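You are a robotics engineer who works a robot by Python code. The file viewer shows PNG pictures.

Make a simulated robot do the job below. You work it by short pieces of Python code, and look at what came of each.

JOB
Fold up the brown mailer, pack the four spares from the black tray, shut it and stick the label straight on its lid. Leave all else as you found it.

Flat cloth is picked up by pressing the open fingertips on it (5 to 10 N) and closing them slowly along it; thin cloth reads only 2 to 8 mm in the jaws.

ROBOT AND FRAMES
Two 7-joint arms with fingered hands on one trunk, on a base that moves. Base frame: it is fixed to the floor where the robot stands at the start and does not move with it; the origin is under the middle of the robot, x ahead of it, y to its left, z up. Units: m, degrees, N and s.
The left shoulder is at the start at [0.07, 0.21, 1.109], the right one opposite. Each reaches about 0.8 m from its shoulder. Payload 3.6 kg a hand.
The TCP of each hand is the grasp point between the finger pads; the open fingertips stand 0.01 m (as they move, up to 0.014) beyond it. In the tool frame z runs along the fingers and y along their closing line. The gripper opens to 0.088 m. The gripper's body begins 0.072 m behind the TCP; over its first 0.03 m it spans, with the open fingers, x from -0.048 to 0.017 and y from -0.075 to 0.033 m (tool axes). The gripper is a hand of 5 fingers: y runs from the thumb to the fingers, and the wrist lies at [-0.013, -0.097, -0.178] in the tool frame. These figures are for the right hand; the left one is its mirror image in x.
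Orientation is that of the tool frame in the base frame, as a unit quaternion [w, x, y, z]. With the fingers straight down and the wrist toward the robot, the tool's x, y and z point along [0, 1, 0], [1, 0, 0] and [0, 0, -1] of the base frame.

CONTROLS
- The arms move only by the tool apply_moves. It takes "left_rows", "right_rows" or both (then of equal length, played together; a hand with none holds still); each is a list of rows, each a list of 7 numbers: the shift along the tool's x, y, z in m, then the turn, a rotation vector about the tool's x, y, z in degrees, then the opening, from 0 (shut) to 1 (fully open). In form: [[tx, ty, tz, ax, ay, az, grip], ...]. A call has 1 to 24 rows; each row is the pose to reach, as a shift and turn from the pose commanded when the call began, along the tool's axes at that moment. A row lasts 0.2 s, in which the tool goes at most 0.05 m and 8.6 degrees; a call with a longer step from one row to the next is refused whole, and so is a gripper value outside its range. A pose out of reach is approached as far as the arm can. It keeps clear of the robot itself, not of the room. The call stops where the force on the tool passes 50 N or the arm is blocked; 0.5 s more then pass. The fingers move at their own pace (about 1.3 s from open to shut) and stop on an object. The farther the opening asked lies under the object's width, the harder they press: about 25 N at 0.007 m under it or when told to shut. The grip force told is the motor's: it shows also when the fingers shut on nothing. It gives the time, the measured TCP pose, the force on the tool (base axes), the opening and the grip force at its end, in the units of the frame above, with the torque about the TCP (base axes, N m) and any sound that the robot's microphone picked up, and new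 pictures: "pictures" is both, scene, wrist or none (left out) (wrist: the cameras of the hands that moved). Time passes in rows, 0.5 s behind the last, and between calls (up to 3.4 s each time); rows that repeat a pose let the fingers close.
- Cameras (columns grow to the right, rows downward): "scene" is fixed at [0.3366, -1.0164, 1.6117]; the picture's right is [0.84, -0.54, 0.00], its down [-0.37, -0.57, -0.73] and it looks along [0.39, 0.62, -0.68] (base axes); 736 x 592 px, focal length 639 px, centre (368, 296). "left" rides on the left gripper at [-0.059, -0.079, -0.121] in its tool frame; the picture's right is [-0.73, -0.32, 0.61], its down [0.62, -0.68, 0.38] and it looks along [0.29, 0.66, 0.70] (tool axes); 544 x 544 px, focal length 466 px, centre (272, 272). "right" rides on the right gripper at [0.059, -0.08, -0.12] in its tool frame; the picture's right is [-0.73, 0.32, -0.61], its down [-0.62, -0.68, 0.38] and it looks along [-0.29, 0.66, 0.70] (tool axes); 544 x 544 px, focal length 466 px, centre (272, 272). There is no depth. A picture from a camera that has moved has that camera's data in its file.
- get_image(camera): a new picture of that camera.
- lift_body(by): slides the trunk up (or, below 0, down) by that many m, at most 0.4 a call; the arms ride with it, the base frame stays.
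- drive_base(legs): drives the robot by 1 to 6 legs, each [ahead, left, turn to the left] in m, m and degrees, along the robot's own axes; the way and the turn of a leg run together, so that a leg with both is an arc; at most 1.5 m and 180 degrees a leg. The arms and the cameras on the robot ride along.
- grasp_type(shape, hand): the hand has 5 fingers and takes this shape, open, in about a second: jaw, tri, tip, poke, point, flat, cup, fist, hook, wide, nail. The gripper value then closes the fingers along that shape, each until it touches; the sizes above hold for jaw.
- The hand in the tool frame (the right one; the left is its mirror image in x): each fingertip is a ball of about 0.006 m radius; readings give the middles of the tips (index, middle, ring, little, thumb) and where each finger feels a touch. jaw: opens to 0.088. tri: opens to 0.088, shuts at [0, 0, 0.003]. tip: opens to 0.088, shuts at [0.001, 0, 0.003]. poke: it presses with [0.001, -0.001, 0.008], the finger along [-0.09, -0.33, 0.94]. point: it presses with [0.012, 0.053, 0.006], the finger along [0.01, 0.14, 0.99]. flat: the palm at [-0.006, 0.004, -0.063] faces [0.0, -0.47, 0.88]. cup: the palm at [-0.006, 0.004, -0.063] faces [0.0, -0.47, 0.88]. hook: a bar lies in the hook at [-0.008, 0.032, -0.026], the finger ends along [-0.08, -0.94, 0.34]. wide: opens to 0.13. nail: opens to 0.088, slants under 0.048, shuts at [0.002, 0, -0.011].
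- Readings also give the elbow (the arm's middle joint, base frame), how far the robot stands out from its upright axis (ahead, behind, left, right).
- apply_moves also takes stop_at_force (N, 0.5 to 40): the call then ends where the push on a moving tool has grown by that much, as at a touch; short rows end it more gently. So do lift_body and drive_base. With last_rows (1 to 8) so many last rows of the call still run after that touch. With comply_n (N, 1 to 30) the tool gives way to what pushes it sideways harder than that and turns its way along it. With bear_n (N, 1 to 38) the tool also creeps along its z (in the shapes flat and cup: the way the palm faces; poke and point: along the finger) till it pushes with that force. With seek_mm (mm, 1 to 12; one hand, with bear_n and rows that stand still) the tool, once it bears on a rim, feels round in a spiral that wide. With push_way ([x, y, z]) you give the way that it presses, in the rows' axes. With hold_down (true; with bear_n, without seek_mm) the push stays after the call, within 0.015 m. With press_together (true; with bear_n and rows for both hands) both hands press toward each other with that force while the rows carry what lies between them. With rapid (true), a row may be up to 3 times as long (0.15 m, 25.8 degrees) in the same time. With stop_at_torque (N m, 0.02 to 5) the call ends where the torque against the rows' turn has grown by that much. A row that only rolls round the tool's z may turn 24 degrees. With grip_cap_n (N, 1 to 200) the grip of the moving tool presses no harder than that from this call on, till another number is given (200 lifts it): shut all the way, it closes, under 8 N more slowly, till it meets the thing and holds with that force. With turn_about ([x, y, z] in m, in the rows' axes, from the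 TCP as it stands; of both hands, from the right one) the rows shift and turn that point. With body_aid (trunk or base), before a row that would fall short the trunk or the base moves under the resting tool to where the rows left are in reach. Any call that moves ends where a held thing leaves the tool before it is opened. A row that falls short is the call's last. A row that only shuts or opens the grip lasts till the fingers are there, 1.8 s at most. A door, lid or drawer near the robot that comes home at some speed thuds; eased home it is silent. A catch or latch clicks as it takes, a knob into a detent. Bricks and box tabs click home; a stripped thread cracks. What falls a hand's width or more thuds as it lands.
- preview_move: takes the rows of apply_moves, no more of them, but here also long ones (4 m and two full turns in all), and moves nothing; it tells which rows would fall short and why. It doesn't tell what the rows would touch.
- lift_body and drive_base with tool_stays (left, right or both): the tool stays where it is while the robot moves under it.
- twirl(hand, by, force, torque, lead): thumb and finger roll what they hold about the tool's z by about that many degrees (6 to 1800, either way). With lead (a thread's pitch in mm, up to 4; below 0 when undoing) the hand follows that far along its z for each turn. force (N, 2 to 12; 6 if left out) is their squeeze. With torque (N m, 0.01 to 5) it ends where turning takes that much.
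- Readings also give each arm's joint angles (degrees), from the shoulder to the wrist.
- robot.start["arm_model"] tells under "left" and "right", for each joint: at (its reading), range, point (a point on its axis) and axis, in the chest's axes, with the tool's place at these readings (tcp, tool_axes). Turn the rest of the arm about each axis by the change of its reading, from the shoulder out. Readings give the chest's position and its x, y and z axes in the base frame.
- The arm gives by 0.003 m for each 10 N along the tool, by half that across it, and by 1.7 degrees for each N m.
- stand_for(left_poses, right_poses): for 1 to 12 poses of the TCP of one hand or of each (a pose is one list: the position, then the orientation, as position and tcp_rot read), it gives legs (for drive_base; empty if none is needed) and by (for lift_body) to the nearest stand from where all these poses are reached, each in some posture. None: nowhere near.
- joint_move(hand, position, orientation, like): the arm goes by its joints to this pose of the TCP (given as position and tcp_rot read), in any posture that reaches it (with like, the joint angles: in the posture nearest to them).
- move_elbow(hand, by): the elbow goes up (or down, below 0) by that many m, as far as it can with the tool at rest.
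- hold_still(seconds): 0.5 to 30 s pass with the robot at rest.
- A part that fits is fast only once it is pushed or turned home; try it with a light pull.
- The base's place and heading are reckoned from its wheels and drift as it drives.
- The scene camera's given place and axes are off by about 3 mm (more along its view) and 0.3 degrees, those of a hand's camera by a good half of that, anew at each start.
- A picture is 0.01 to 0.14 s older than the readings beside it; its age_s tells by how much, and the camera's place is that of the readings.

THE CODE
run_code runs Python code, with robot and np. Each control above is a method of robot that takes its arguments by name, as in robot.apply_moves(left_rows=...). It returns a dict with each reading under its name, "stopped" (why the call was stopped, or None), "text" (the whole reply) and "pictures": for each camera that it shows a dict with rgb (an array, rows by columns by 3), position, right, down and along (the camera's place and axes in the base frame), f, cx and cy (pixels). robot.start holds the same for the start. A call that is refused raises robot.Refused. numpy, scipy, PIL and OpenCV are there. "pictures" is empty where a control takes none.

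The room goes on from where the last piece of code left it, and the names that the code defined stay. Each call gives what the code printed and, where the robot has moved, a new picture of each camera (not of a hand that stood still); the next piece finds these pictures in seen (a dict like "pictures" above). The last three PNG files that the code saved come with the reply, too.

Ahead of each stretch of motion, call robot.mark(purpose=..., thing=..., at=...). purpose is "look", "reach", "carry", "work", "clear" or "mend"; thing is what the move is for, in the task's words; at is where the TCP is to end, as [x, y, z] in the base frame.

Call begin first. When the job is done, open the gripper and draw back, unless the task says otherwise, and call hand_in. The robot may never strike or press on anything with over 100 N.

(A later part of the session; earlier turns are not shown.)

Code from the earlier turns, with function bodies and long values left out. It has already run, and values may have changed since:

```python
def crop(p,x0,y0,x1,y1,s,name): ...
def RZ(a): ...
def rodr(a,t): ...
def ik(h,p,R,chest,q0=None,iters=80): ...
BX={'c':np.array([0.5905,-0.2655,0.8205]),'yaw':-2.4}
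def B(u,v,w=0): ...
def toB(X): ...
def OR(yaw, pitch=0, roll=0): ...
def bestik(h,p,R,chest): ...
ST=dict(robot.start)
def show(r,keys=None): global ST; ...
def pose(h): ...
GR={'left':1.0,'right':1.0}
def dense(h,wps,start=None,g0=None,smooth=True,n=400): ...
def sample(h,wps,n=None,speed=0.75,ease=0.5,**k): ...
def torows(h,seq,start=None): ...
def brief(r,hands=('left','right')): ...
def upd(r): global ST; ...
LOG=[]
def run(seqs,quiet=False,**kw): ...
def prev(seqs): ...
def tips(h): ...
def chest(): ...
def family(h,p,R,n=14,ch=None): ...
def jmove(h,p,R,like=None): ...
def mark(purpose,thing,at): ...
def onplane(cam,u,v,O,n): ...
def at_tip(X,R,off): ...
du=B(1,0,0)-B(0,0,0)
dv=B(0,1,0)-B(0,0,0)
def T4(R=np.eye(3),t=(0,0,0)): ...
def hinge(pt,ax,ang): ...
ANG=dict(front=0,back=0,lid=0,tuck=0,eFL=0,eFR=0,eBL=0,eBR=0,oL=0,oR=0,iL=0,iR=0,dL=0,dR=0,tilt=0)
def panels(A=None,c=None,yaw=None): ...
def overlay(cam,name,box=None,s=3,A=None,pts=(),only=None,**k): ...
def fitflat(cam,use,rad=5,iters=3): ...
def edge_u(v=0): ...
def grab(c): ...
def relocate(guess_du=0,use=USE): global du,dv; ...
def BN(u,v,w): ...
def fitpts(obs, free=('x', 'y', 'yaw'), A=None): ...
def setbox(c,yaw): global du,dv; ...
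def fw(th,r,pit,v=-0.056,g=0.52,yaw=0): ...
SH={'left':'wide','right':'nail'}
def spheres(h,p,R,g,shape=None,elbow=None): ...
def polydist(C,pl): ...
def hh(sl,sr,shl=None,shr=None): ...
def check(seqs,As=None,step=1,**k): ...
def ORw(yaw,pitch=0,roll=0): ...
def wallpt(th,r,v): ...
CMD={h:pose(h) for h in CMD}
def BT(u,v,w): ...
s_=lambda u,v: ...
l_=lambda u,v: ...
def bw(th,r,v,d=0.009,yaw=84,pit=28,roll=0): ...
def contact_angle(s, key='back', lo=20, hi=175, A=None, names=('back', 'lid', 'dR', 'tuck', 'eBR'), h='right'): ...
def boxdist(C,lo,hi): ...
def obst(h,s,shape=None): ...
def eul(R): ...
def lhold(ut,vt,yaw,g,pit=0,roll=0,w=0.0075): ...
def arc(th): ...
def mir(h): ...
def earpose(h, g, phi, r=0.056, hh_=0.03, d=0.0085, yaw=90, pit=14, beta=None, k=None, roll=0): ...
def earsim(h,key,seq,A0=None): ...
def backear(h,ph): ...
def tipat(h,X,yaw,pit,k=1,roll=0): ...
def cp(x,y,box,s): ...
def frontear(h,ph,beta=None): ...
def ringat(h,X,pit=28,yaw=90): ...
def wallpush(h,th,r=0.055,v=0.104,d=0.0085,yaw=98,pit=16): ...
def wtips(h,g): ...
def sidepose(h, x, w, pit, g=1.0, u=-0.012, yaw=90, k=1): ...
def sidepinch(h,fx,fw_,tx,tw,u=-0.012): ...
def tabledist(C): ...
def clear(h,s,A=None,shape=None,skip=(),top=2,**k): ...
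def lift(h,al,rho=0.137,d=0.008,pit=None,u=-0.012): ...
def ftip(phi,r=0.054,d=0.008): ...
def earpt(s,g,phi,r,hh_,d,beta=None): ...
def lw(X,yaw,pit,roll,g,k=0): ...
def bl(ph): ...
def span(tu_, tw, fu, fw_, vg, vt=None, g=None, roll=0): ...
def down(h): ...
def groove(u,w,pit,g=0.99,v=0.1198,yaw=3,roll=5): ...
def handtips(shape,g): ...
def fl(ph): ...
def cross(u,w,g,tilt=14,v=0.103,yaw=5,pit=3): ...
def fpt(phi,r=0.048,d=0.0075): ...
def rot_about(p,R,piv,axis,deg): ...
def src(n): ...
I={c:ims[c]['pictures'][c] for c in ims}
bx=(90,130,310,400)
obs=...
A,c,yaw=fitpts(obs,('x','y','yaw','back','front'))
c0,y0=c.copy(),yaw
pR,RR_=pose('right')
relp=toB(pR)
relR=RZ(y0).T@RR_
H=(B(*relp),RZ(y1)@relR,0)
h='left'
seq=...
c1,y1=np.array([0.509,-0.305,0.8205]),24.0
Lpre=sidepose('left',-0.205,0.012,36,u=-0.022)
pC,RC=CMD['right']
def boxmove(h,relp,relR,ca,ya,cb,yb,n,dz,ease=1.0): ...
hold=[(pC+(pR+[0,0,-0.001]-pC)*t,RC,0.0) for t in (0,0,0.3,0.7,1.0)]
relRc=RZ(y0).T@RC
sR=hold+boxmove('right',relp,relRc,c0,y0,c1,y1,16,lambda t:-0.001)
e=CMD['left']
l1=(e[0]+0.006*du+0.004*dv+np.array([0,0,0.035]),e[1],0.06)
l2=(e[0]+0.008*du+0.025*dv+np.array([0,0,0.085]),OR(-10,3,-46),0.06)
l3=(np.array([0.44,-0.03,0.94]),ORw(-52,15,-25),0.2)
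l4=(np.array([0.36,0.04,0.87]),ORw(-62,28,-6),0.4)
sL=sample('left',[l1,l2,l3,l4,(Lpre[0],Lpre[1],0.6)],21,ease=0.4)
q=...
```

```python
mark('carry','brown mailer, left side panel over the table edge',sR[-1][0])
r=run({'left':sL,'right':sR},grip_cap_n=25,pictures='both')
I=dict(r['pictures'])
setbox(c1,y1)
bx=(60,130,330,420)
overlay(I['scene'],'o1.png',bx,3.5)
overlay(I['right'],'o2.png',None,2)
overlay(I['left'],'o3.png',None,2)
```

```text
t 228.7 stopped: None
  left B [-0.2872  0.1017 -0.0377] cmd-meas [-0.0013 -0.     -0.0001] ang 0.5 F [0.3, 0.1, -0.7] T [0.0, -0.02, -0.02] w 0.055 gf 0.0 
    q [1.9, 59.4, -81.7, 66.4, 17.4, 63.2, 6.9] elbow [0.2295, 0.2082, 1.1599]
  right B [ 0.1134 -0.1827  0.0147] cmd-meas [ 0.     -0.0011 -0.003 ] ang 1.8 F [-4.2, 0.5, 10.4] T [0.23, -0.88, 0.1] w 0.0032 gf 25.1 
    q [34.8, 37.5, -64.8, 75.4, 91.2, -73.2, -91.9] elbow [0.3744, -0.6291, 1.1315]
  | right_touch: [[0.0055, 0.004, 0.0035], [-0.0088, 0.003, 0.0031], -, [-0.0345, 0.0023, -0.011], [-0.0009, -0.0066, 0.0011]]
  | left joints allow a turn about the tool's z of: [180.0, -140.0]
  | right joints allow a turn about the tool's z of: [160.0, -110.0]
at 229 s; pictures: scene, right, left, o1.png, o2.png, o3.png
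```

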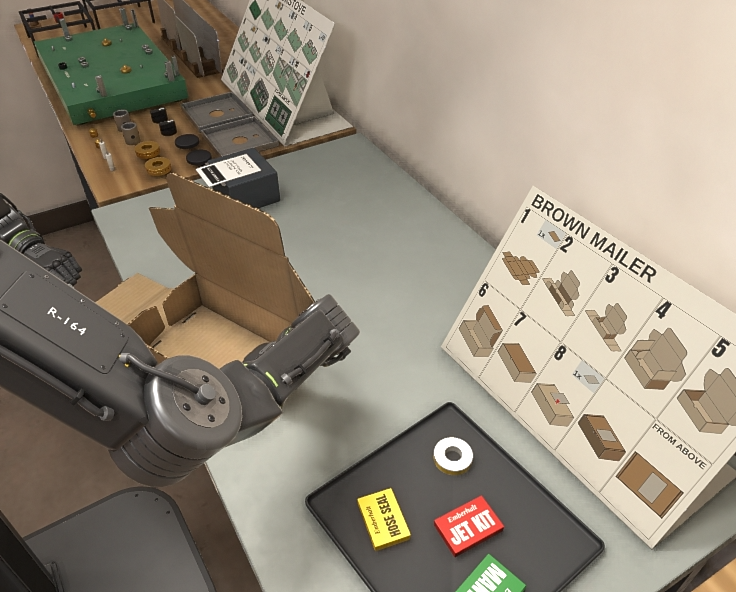

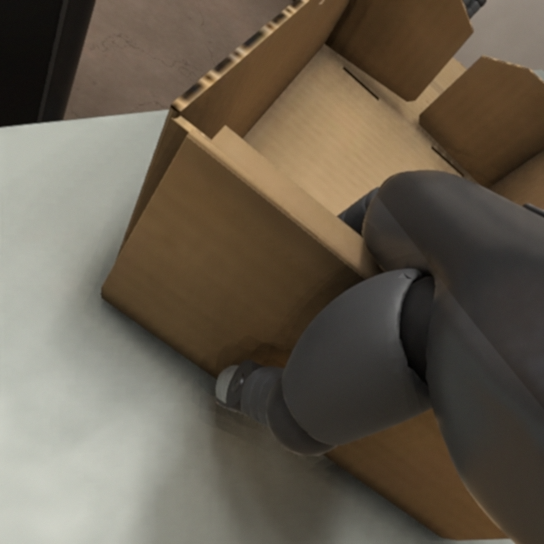

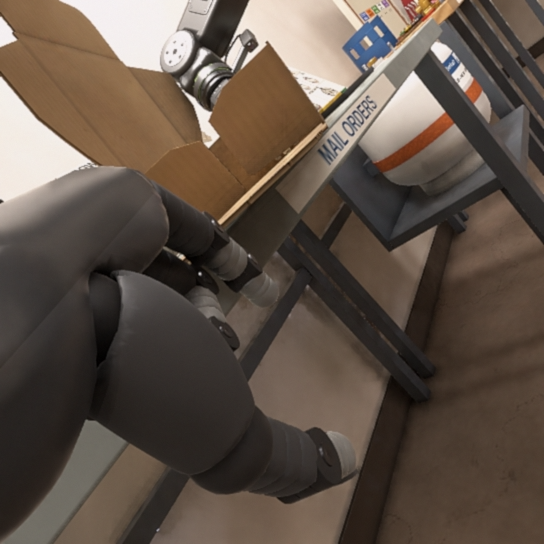

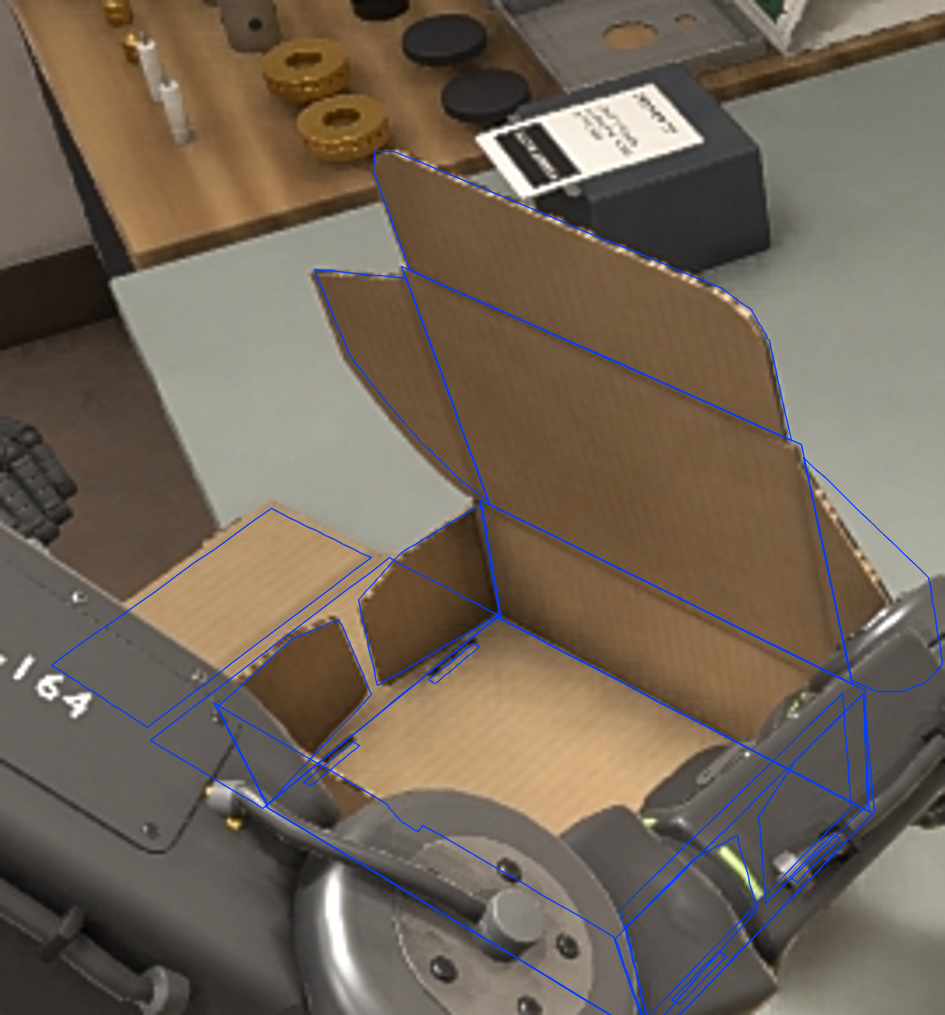

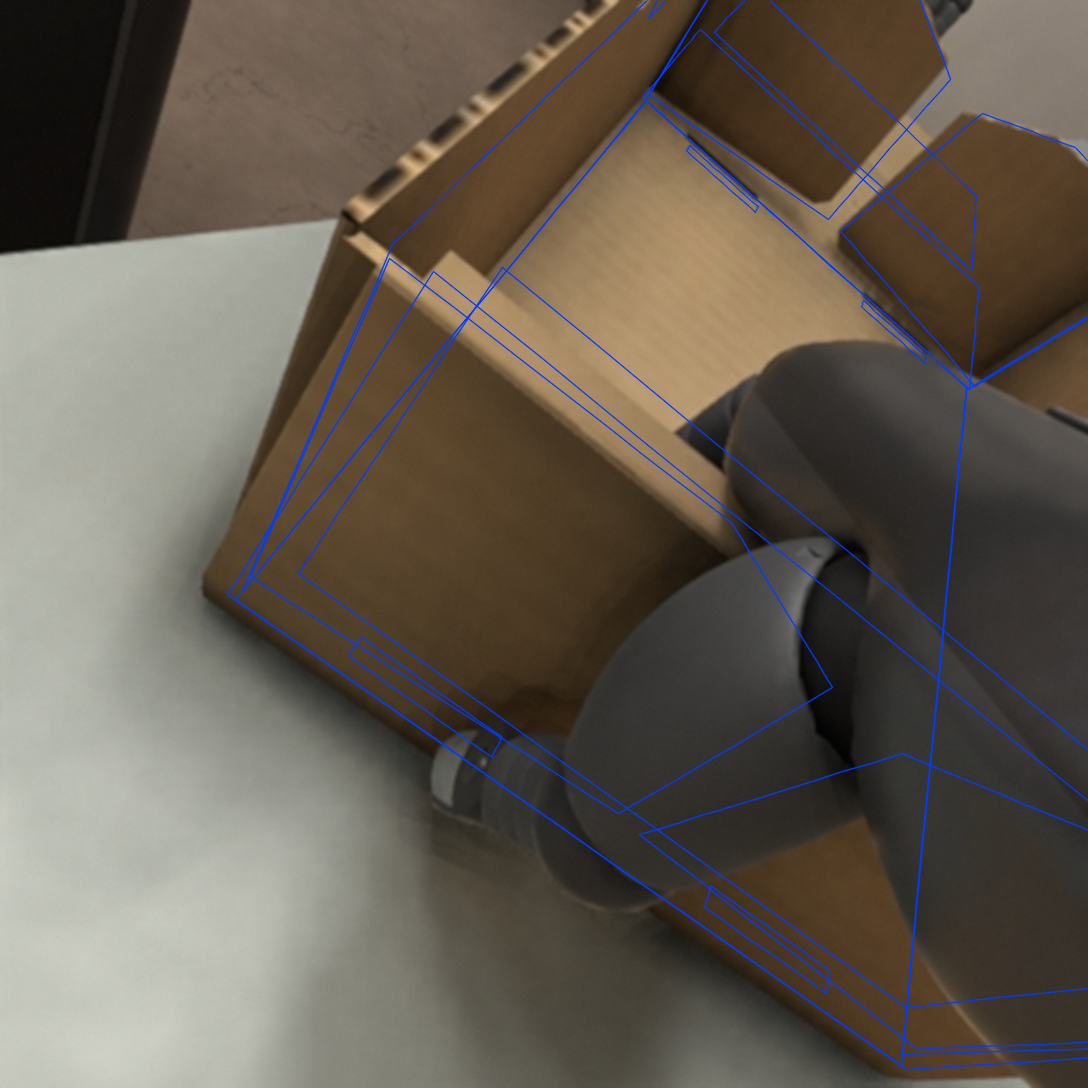

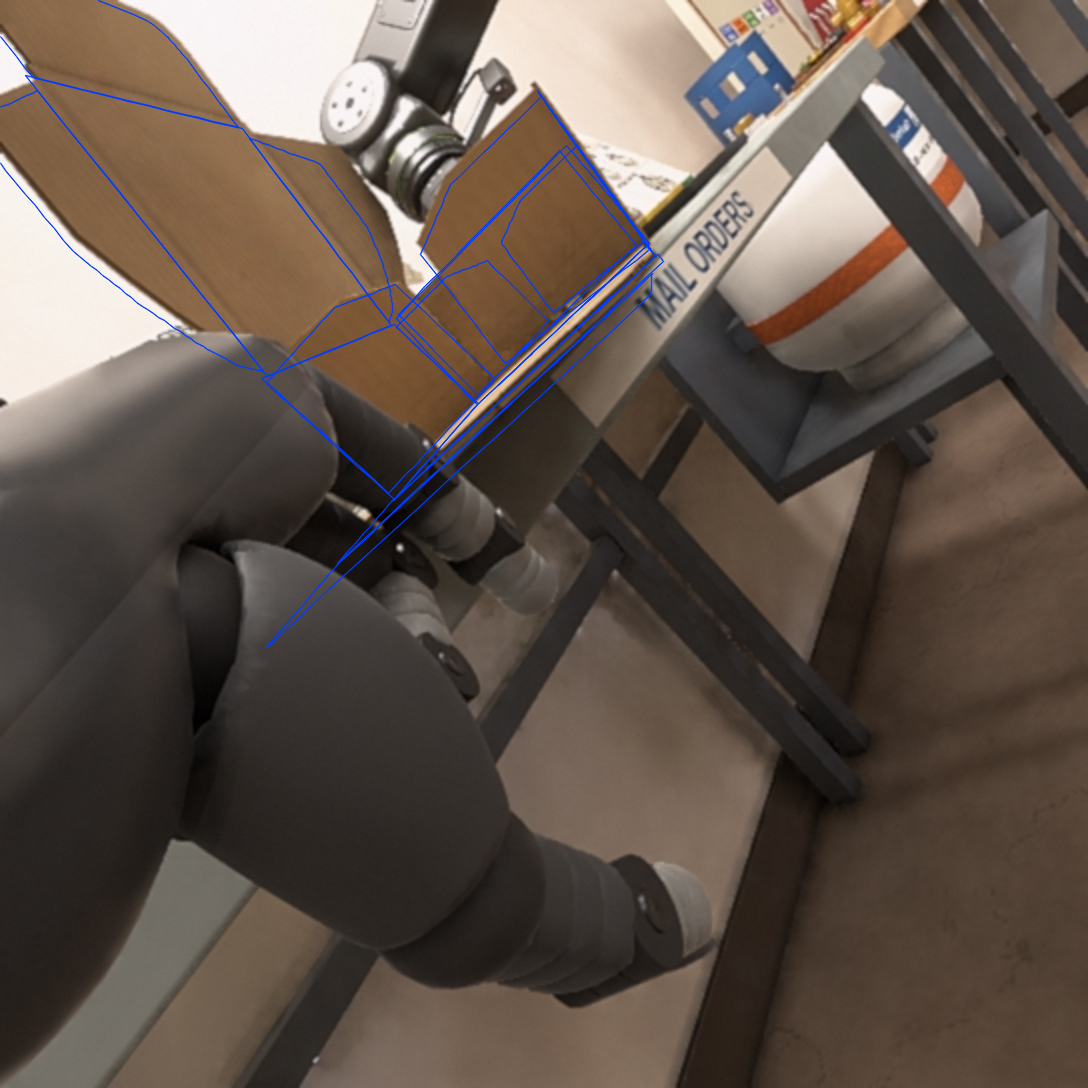

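```python
obs=[(I['scene'],'iL',2,*cp(274,502,bx,3.5)),(I['scene'],'base',2,*cp(500,615,bx,3.5)),(I['scene'],'back',2,*cp(481,503,bx,3.5)),
(I['right'],'slotL-1',2,344,67),(I['right'],'slotL-1',3,378,98),(I['right'],'slotL1',3,433,147),(I['right'],'oR',0,103,295),(I['right'],'front',1,172,106),(I['left'],'front',6,267,42)]
A,c,yaw=fitpts(obs,('x','y','yaw','back','front'))
print(toB(c));setbox(c,yaw);ANG.update(eFL=80,eBL=80,back=A['back'],front=A['front'],dR=0)
print('edge u',[round(edge_u(v),3) for v in (.3,.259,.12,-.12)])
h='left'
W=[sidepose(h,-0.18,-0.016,38,u=-0.022),sidepose(h,-0.165,-0.027,41,u=-0.022),sidepose(h,-0.139,-0.023,42,u=-0.022),lift(h,6,u=-0.02),lift(h,28,u=-0.015),lift(h,48)]
st=(CMD[h][0],CMD[h][1])
sL=sample(h,W,14,g0=1.0)
for s in sL: print(toB(s[0]),clear(h,s,shape='wide',top=3))
print(clear(h,(*CMD[h],1.0),shape='wide'))
```

```text
{'x': np.float64(0.5071), 'y': np.float64(-0.3072), 'yaw': np.float64(23.5538), 'back': np.float64(85.9732), 'front': np.float64(83.486)} res [-0.4  2.4 -0.8  1.5 -0.2 -0.3 -1.3  4.6 -1.1  4.3 -3.3  2.7  0.7 -3.2  1.   0.5  5.4  0. ]
[-0.0026 -0.0012  0.    ]
edge u [np.float64(0.047), np.float64(0.028), np.float64(-0.04), np.float64(-0.157)]
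[-0.0222  0.3717 -0.0453] [(32, 'iL', 'f1'), (42, 'table', 'f3'), (114, 'oL', 'f1')]
[-0.0221  0.3634 -0.0545] [(25, 'iL', 'f1'), (36, 'table', 'f3'), (106, 'oL', 'f1')]
[-0.022   0.353  -0.0647] [(18, 'iL', 'f1'), (31, 'table', 'f3'), (97, 'oL', 'f1')]
[-0.022   0.3404 -0.077 ] [(18, 'iL', 'f2'), (26, 'table', 'f3'), (89, 'oL', 'f1')]
[-0.0222  0.3232 -0.0808] [(10, 'iL', 'f3'), (19, 'table', 'f3'), (74, 'oL', 'f1')]
[-0.022   0.3051 -0.078 ] [(4, 'iL', 'f3'), (12, 'table', 'f3'), (57, 'oL', 'f1')]
[-0.0207  0.3036 -0.0604] [(-8, 'iL', 'f0'), (12, 'table', 'f3'), (51, 'oL', 'f1')]
[-0.0192  0.3014 -0.0395] [(8, 'iL', 'f1'), (23, 'table', 'f2'), (52, 'oL', 'f1')]
[-0.0173  0.2968 -0.0208] [(28, 'iL', 'f1'), (37, 'table', 'f2'), (56, 'oL', 'f1')]
[-0.0155  0.2909 -0.0038] [(45, 'iL', 'f1'), (52, 'table', 'f2'), (63, 'oL', 'f1')]
[-0.014   0.2841  0.0105] [(56, 'iL', 'th'), (65, 'table', 'palm'), (71, 'oL', 'f1')]
[-0.0131  0.2757  0.0225] [(47, 'iL', 'th'), (63, 'table', 'th'), (79, 'oL', 'f1')]
[-0.0124  0.2675  0.0321] [(38, 'iL', 'th'), (59, 'table', 'th'), (82, 'dL', 'f3')]
[-0.012   0.2605  0.039 ] [(30, 'iL', 'th'), (55, 'table', 'th'), (74, 'dL', 'f3')]
[(39, 'iL', 'f1'), (47, 'table', 'f3')]
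at 229 s; pictures: none, as the robot has not moved
```

```python
mark('work','left side wall of the mailer',W[-1][0])
r=robot.grasp_type(shape='wide',hand='left');upd(r);SH['left']='wide';GR['left']=1.0
print(toB(pose('left')[0]),CMD['left'][0]-pose('left')[0])
sL=sample('left',W,15,ease=0.3)
p,R=CMD['right']
sR=[(p+np.array([0,0,-0.003*min(1,(i+1)/4)]),R,0.0) for i in range(15)]
r=run({'left':sL,'right':sR},pictures='both')
I=dict(r['pictures'])
A=dict(oL=48)
overlay(I['scene'],'o1.png',bx,3.5,A=A)
overlay(I['right'],'o2.png',None,2,A=A)
overlay(I['left'],'o3.png',None,2,A=A)
```

```text
[-0.0212  0.3769 -0.0381] [-0.0013  0.0002  0.0003]
t 234.2 stopped: None
  left B [-0.0123  0.2608  0.0398] cmd-meas [ 0.0003 -0.0001 -0.0008] ang 0.2 F [0.2, 1.5, -1.2] T [-0.06, 0.01, 0.03] w 0.1296 gf 0.0 
    q [4.7, 62.6, -76.8, 90.5, 18.4, 49.6, 7.0] elbow [0.2401, 0.2184, 1.1736]
  right B [-0.0231 -0.1148  0.0143] cmd-meas [-0.0005 -0.0006 -0.0056] ang 1.8 F [-2.3, -1.7, 16.1] T [0.52, -0.78, -0.07] w 0.0031 gf 25.3 
    q [38.9, 38.7, -72.1, 74.6, 96.6, -69.4, -92.8] elbow [0.386, -0.6322, 1.1424]
  | left_touch: [-, [0.0091, 0.0804, -0.0251], -, -, -]
  | right_touch: [[0.0055, 0.0045, 0.0036], [-0.0077, 0.0042, 0.0026], [-0.0234, 0.0034, -0.0011], [-0.035, 0.0026, -0.0097], [-0.0015, -0.0061, 0.0005]]
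  | left joints allow a turn about the tool's z of: [190.0, -130.0]
  | right joints allow a turn about the tool's z of: [160.0, -110.0]
at 234 s; pictures: scene, left, o1.png, o2.png, o3.png
```

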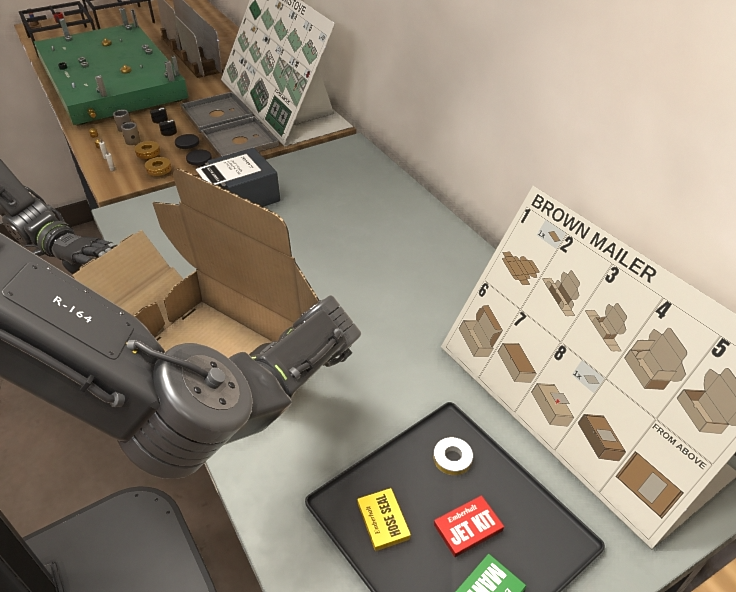

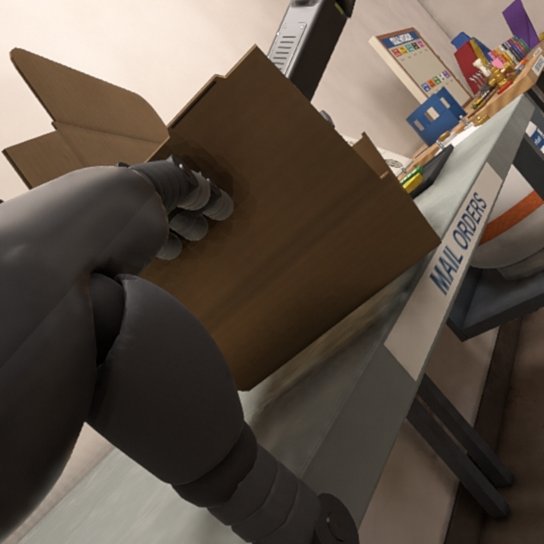

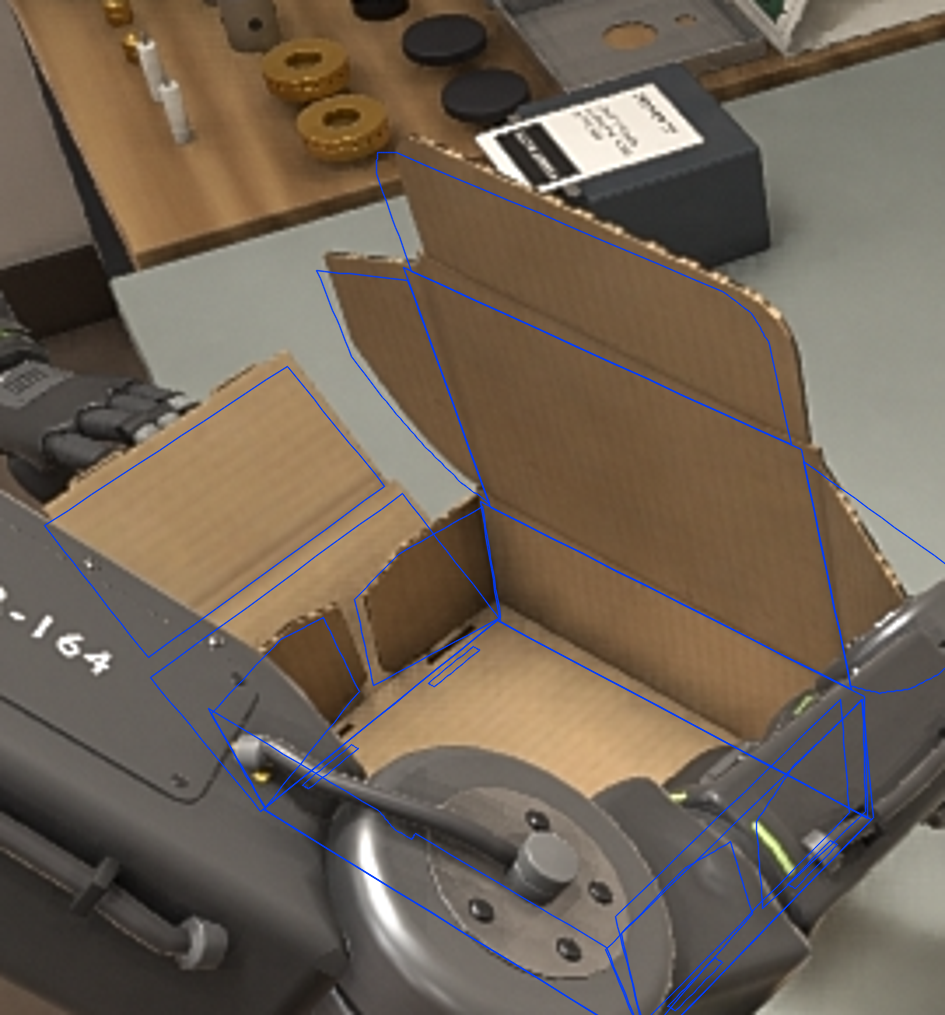

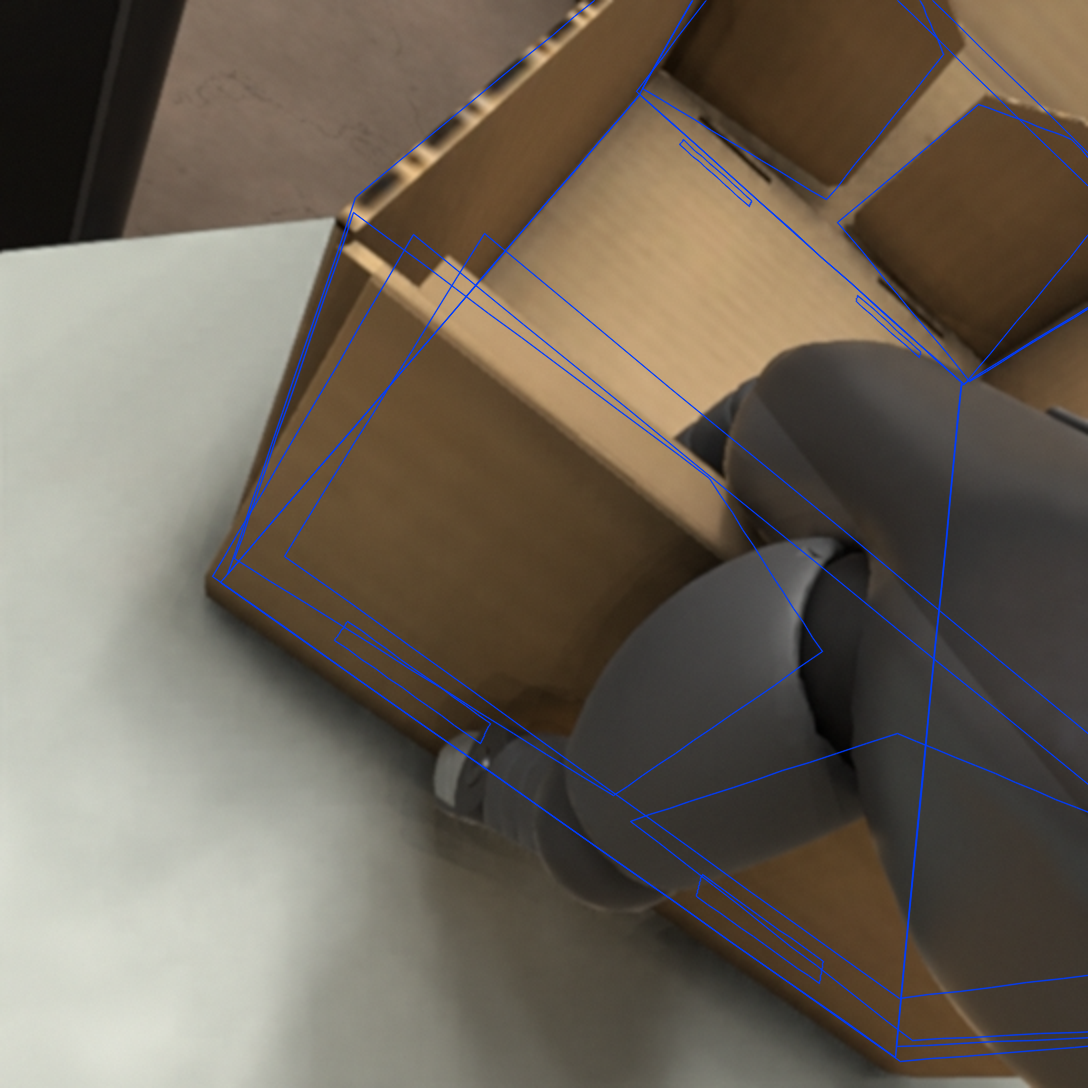

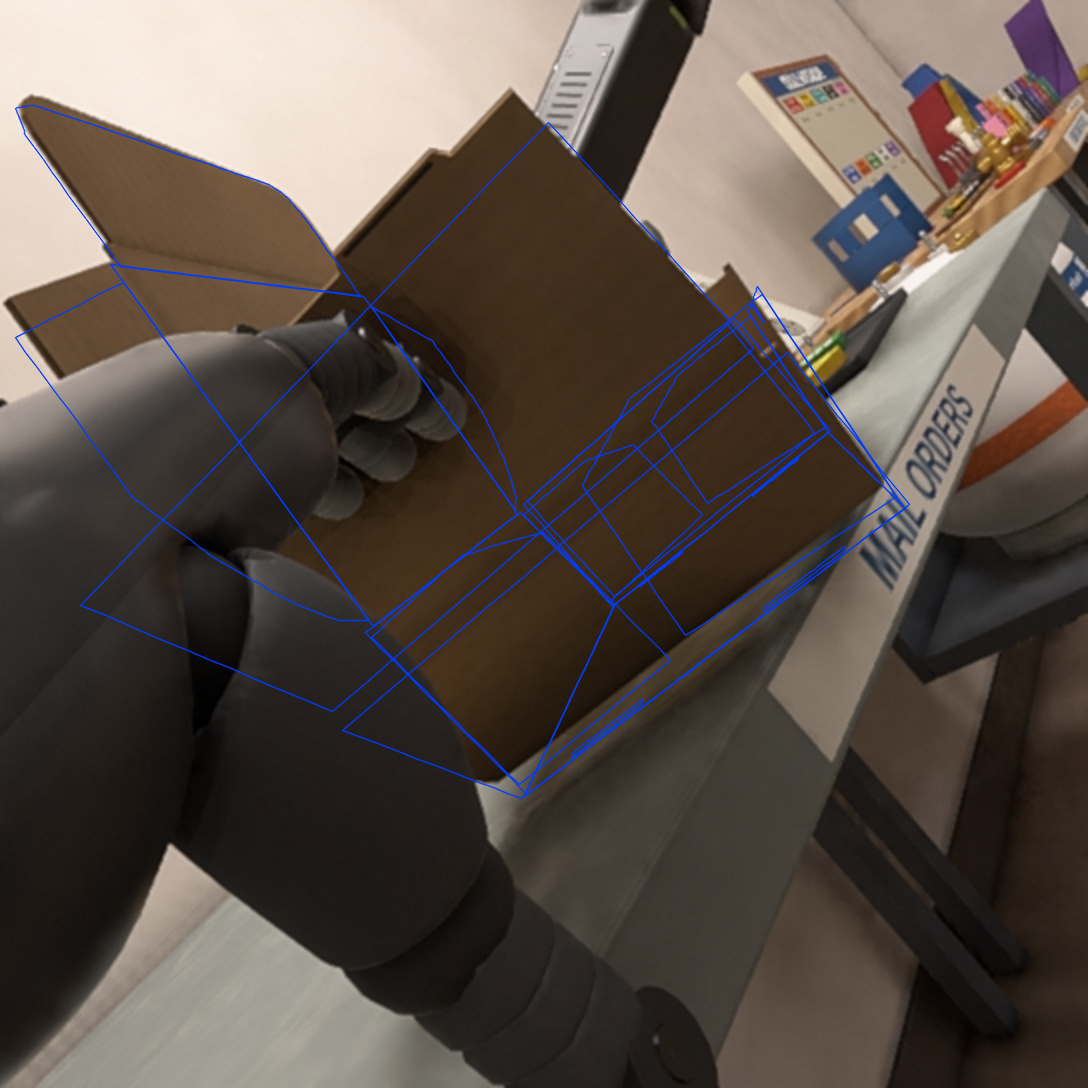

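```python
h='left'
W=[lift(h,68),lift(h,88),sidepose(h,*fpt(65,.049),43,.66),sidepinch(h,*fpt(88,.048),-0.0085,0.035),sidepinch(h,*fpt(108,.048),-0.008,0.035)]
mark('work','left side wall of the mailer',W[-1][0])
sL=sample(h,W,15,ease=0.3)
r=run({'left':sL},grip_cap_n=35,pictures='both')
I=dict(r['pictures']);I['right']=grab('right')
A=dict(oL=90,iL=108,eFL=90,eBL=90)
overlay(I['scene'],'o1.png',bx,3.5,A=A)
overlay(I['right'],'o2.png',(200,0,544,272),3,A=A)
overlay(I['left'],'o3.png',None,2,A=A)
```

```text
t 237.9 stopped: stopped in row 15 (left hand): the held thing left the tool; the commanded pose is now the measured one
  left B [-0.0122  0.0982  0.0598] cmd-meas [-0.0001  0.     -0.0002] ang 0.0 F [0.5, -0.4, 1.1] T [-0.02, 0.0, 0.01] w 0.0784 gf 5.2 
    q [13.9, 48.8, -74.8, 106.0, 22.4, 7.4, 5.2] elbow [0.2804, 0.1702, 1.1266]
  | left_touch: [[-0.0037, 0.0371, 0.0083], -, -, -, [-0.0007, -0.0343, 0.0071]]
  | right_touch: [[0.0053, 0.003, 0.0026], [-0.0088, 0.0015, 0.0041], [-0.0237, 0.001, -0.0015], -, [-0.001, -0.0066, 0.0019]]
  | left joints allow a turn about the tool's z of: [230.0, -70.0]
  | stopped in row 15 (left hand): the held thing left the tool; the commanded pose is now the measured one
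at 238 s; pictures: scene, left, o1.png, o2.png, o3.png
```

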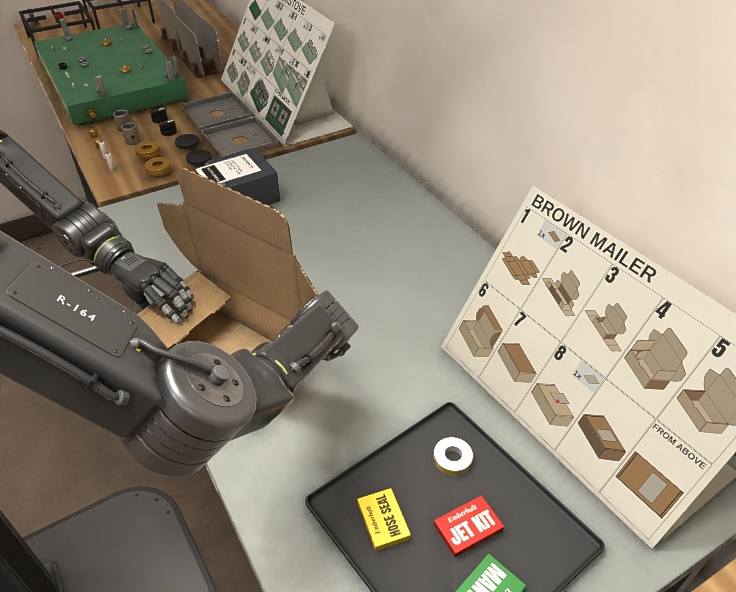

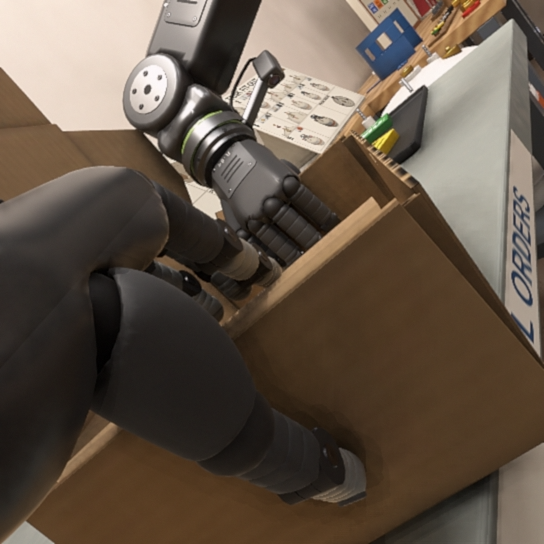

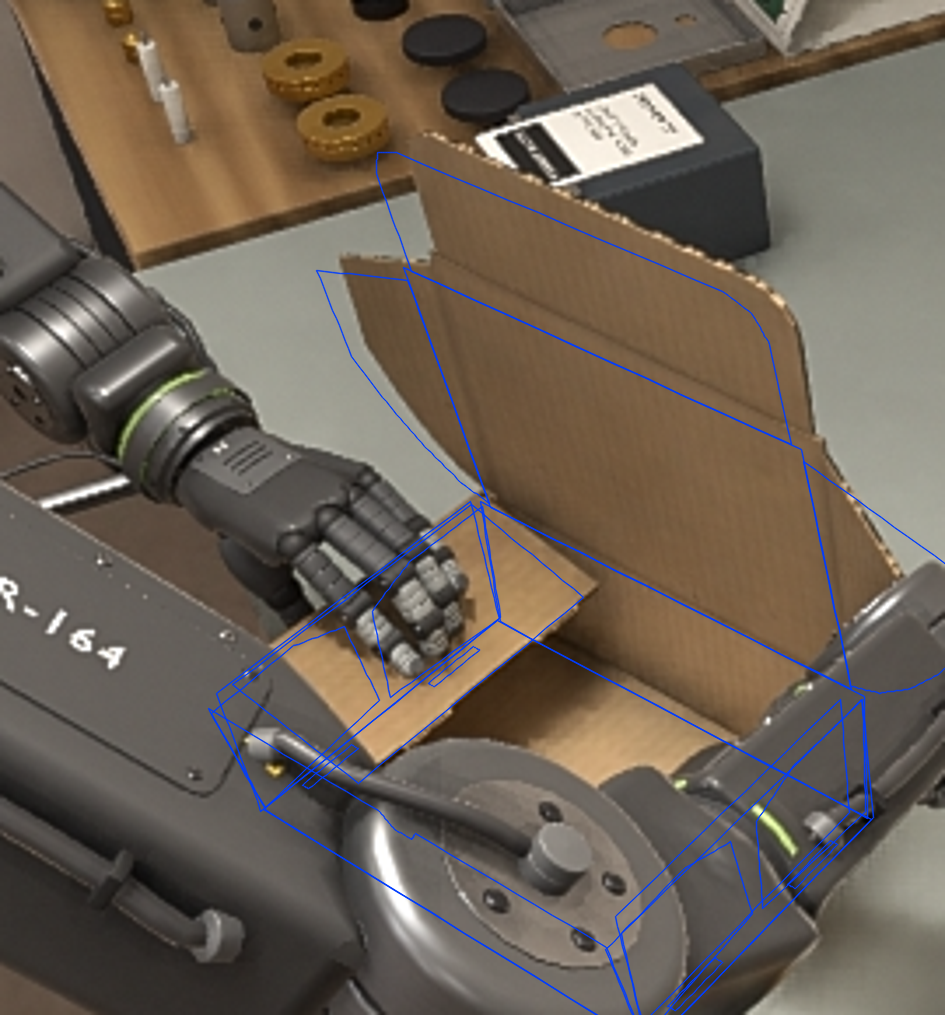

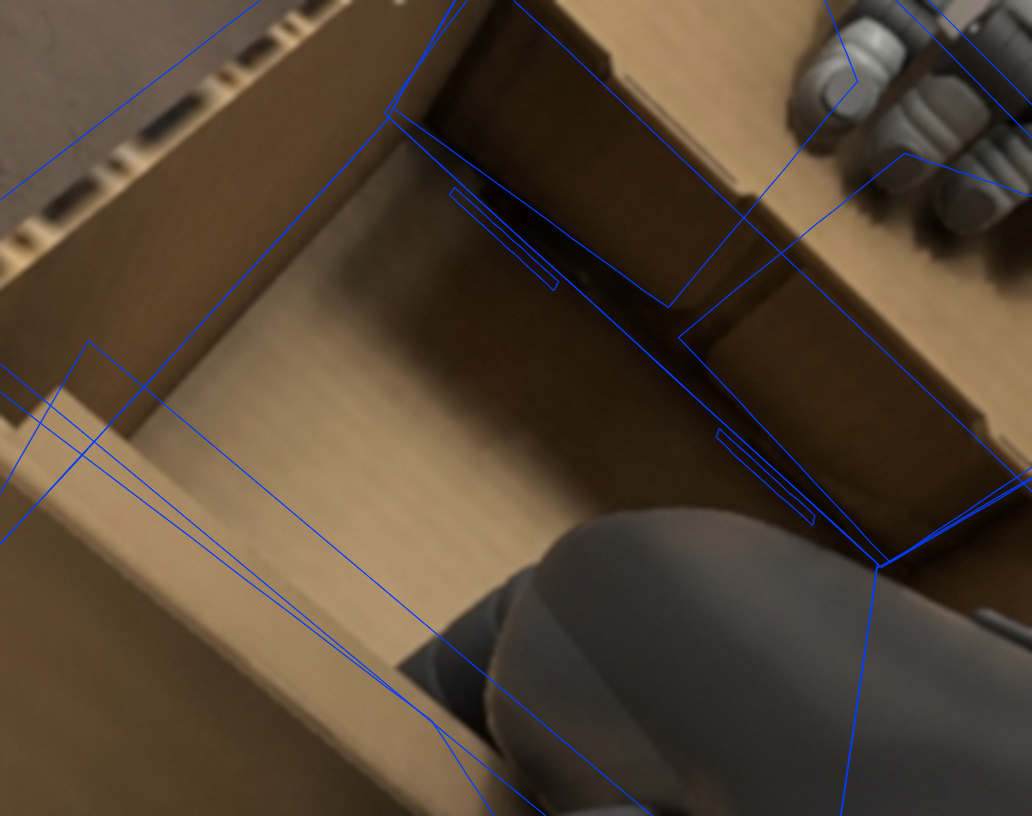

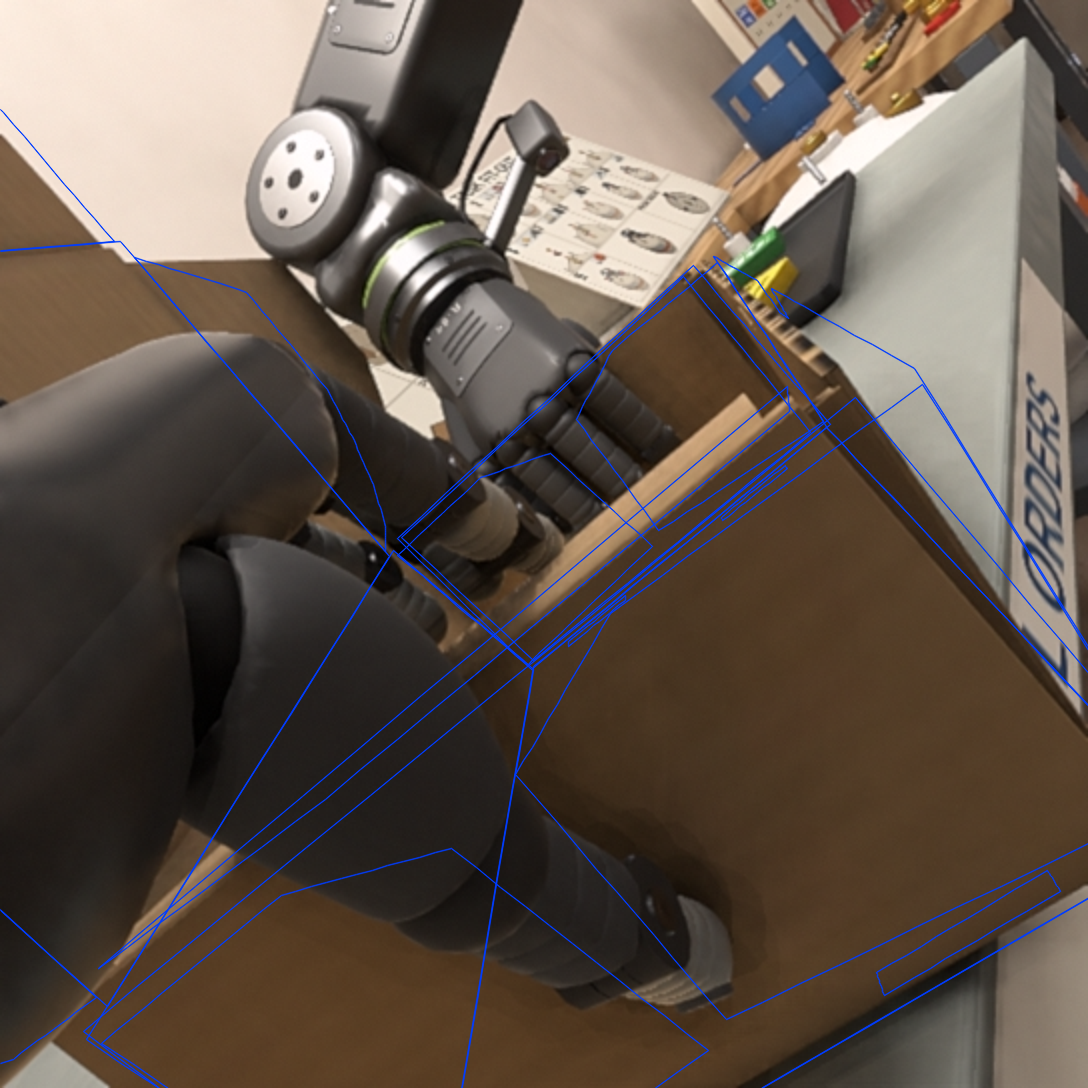

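```python
obs=[(I['scene'],'back',2,*cp(492,497,bx,3.5)),(I['right'],'base',3,*cp(412,132,(200,0),3)),(I['left'],'oL',1,401,205),(I['left'],'front',6,419,196)]
print(toB(pose('right')[0]))
setbox(B(0.003,0,0),BX['yaw']-0.9)
h='left'
W=[sidepinch(h,*fpt(128,.048),-0.008,0.035,u=-0.017),sidepinch(h,*fpt(148,.048),-0.0075,0.035,u=-0.017),sidepinch(h,*fpt(165,.048),-0.007,0.035,u=-0.017),sidepinch(h,0.0135,0.0325,-0.007,0.035,u=-0.017)]
mark('work','left inner wall of the mailer',W[-1][0])
sL=sample(h,W,11,ease=0.3)
sL+=[(W[-1][0],W[-1][1],0.0)]
r=run({'left':sL},pictures='both')
I=dict(r['pictures']);I['right']=grab('right')
A=dict(oL=90,iL=180,eFL=90,eBL=90)
overlay(I['scene'],'o1.png',bx,3.5,A=A)
crop(I['right'],250,0,544,230,3.5,'o2.png')
overlay(I['left'],'o3.png',None,2,A=A)
```

```text
[-0.0229 -0.1149  0.0127]
t 239.1 stopped: stopped in row 4 (left hand): the held thing left the tool; the commanded pose is now the measured one
  left B [-0.0167  0.0988  0.0556] cmd-meas [-0.0002  0.     -0.0002] ang 0.0 F [1.3, -0.3, 1.0] T [0.0, 0.0, 0.01] w 0.0779 gf 4.6 
    q [16.5, 49.1, -76.2, 109.0, 23.0, -2.1, 6.3] elbow [0.2898, 0.1699, 1.1283]
  | left_touch: [[-0.0037, 0.0358, 0.0079], -, -, -, -]
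  | right_touch: [[0.0041, 0.003, 0.003], [-0.0101, 0.0018, 0.0043], [-0.0228, 0.0008, -0.0016], -, [-0.0008, -0.0072, 0.0021]]
  | left joints allow a turn about the tool's z of: [230.0, -70.0]
  | stopped in row 4 (left hand): the held thing left the tool; the commanded pose is now the measured one
at 239 s; pictures: scene, left, o1.png, o2.png, o3.png
```

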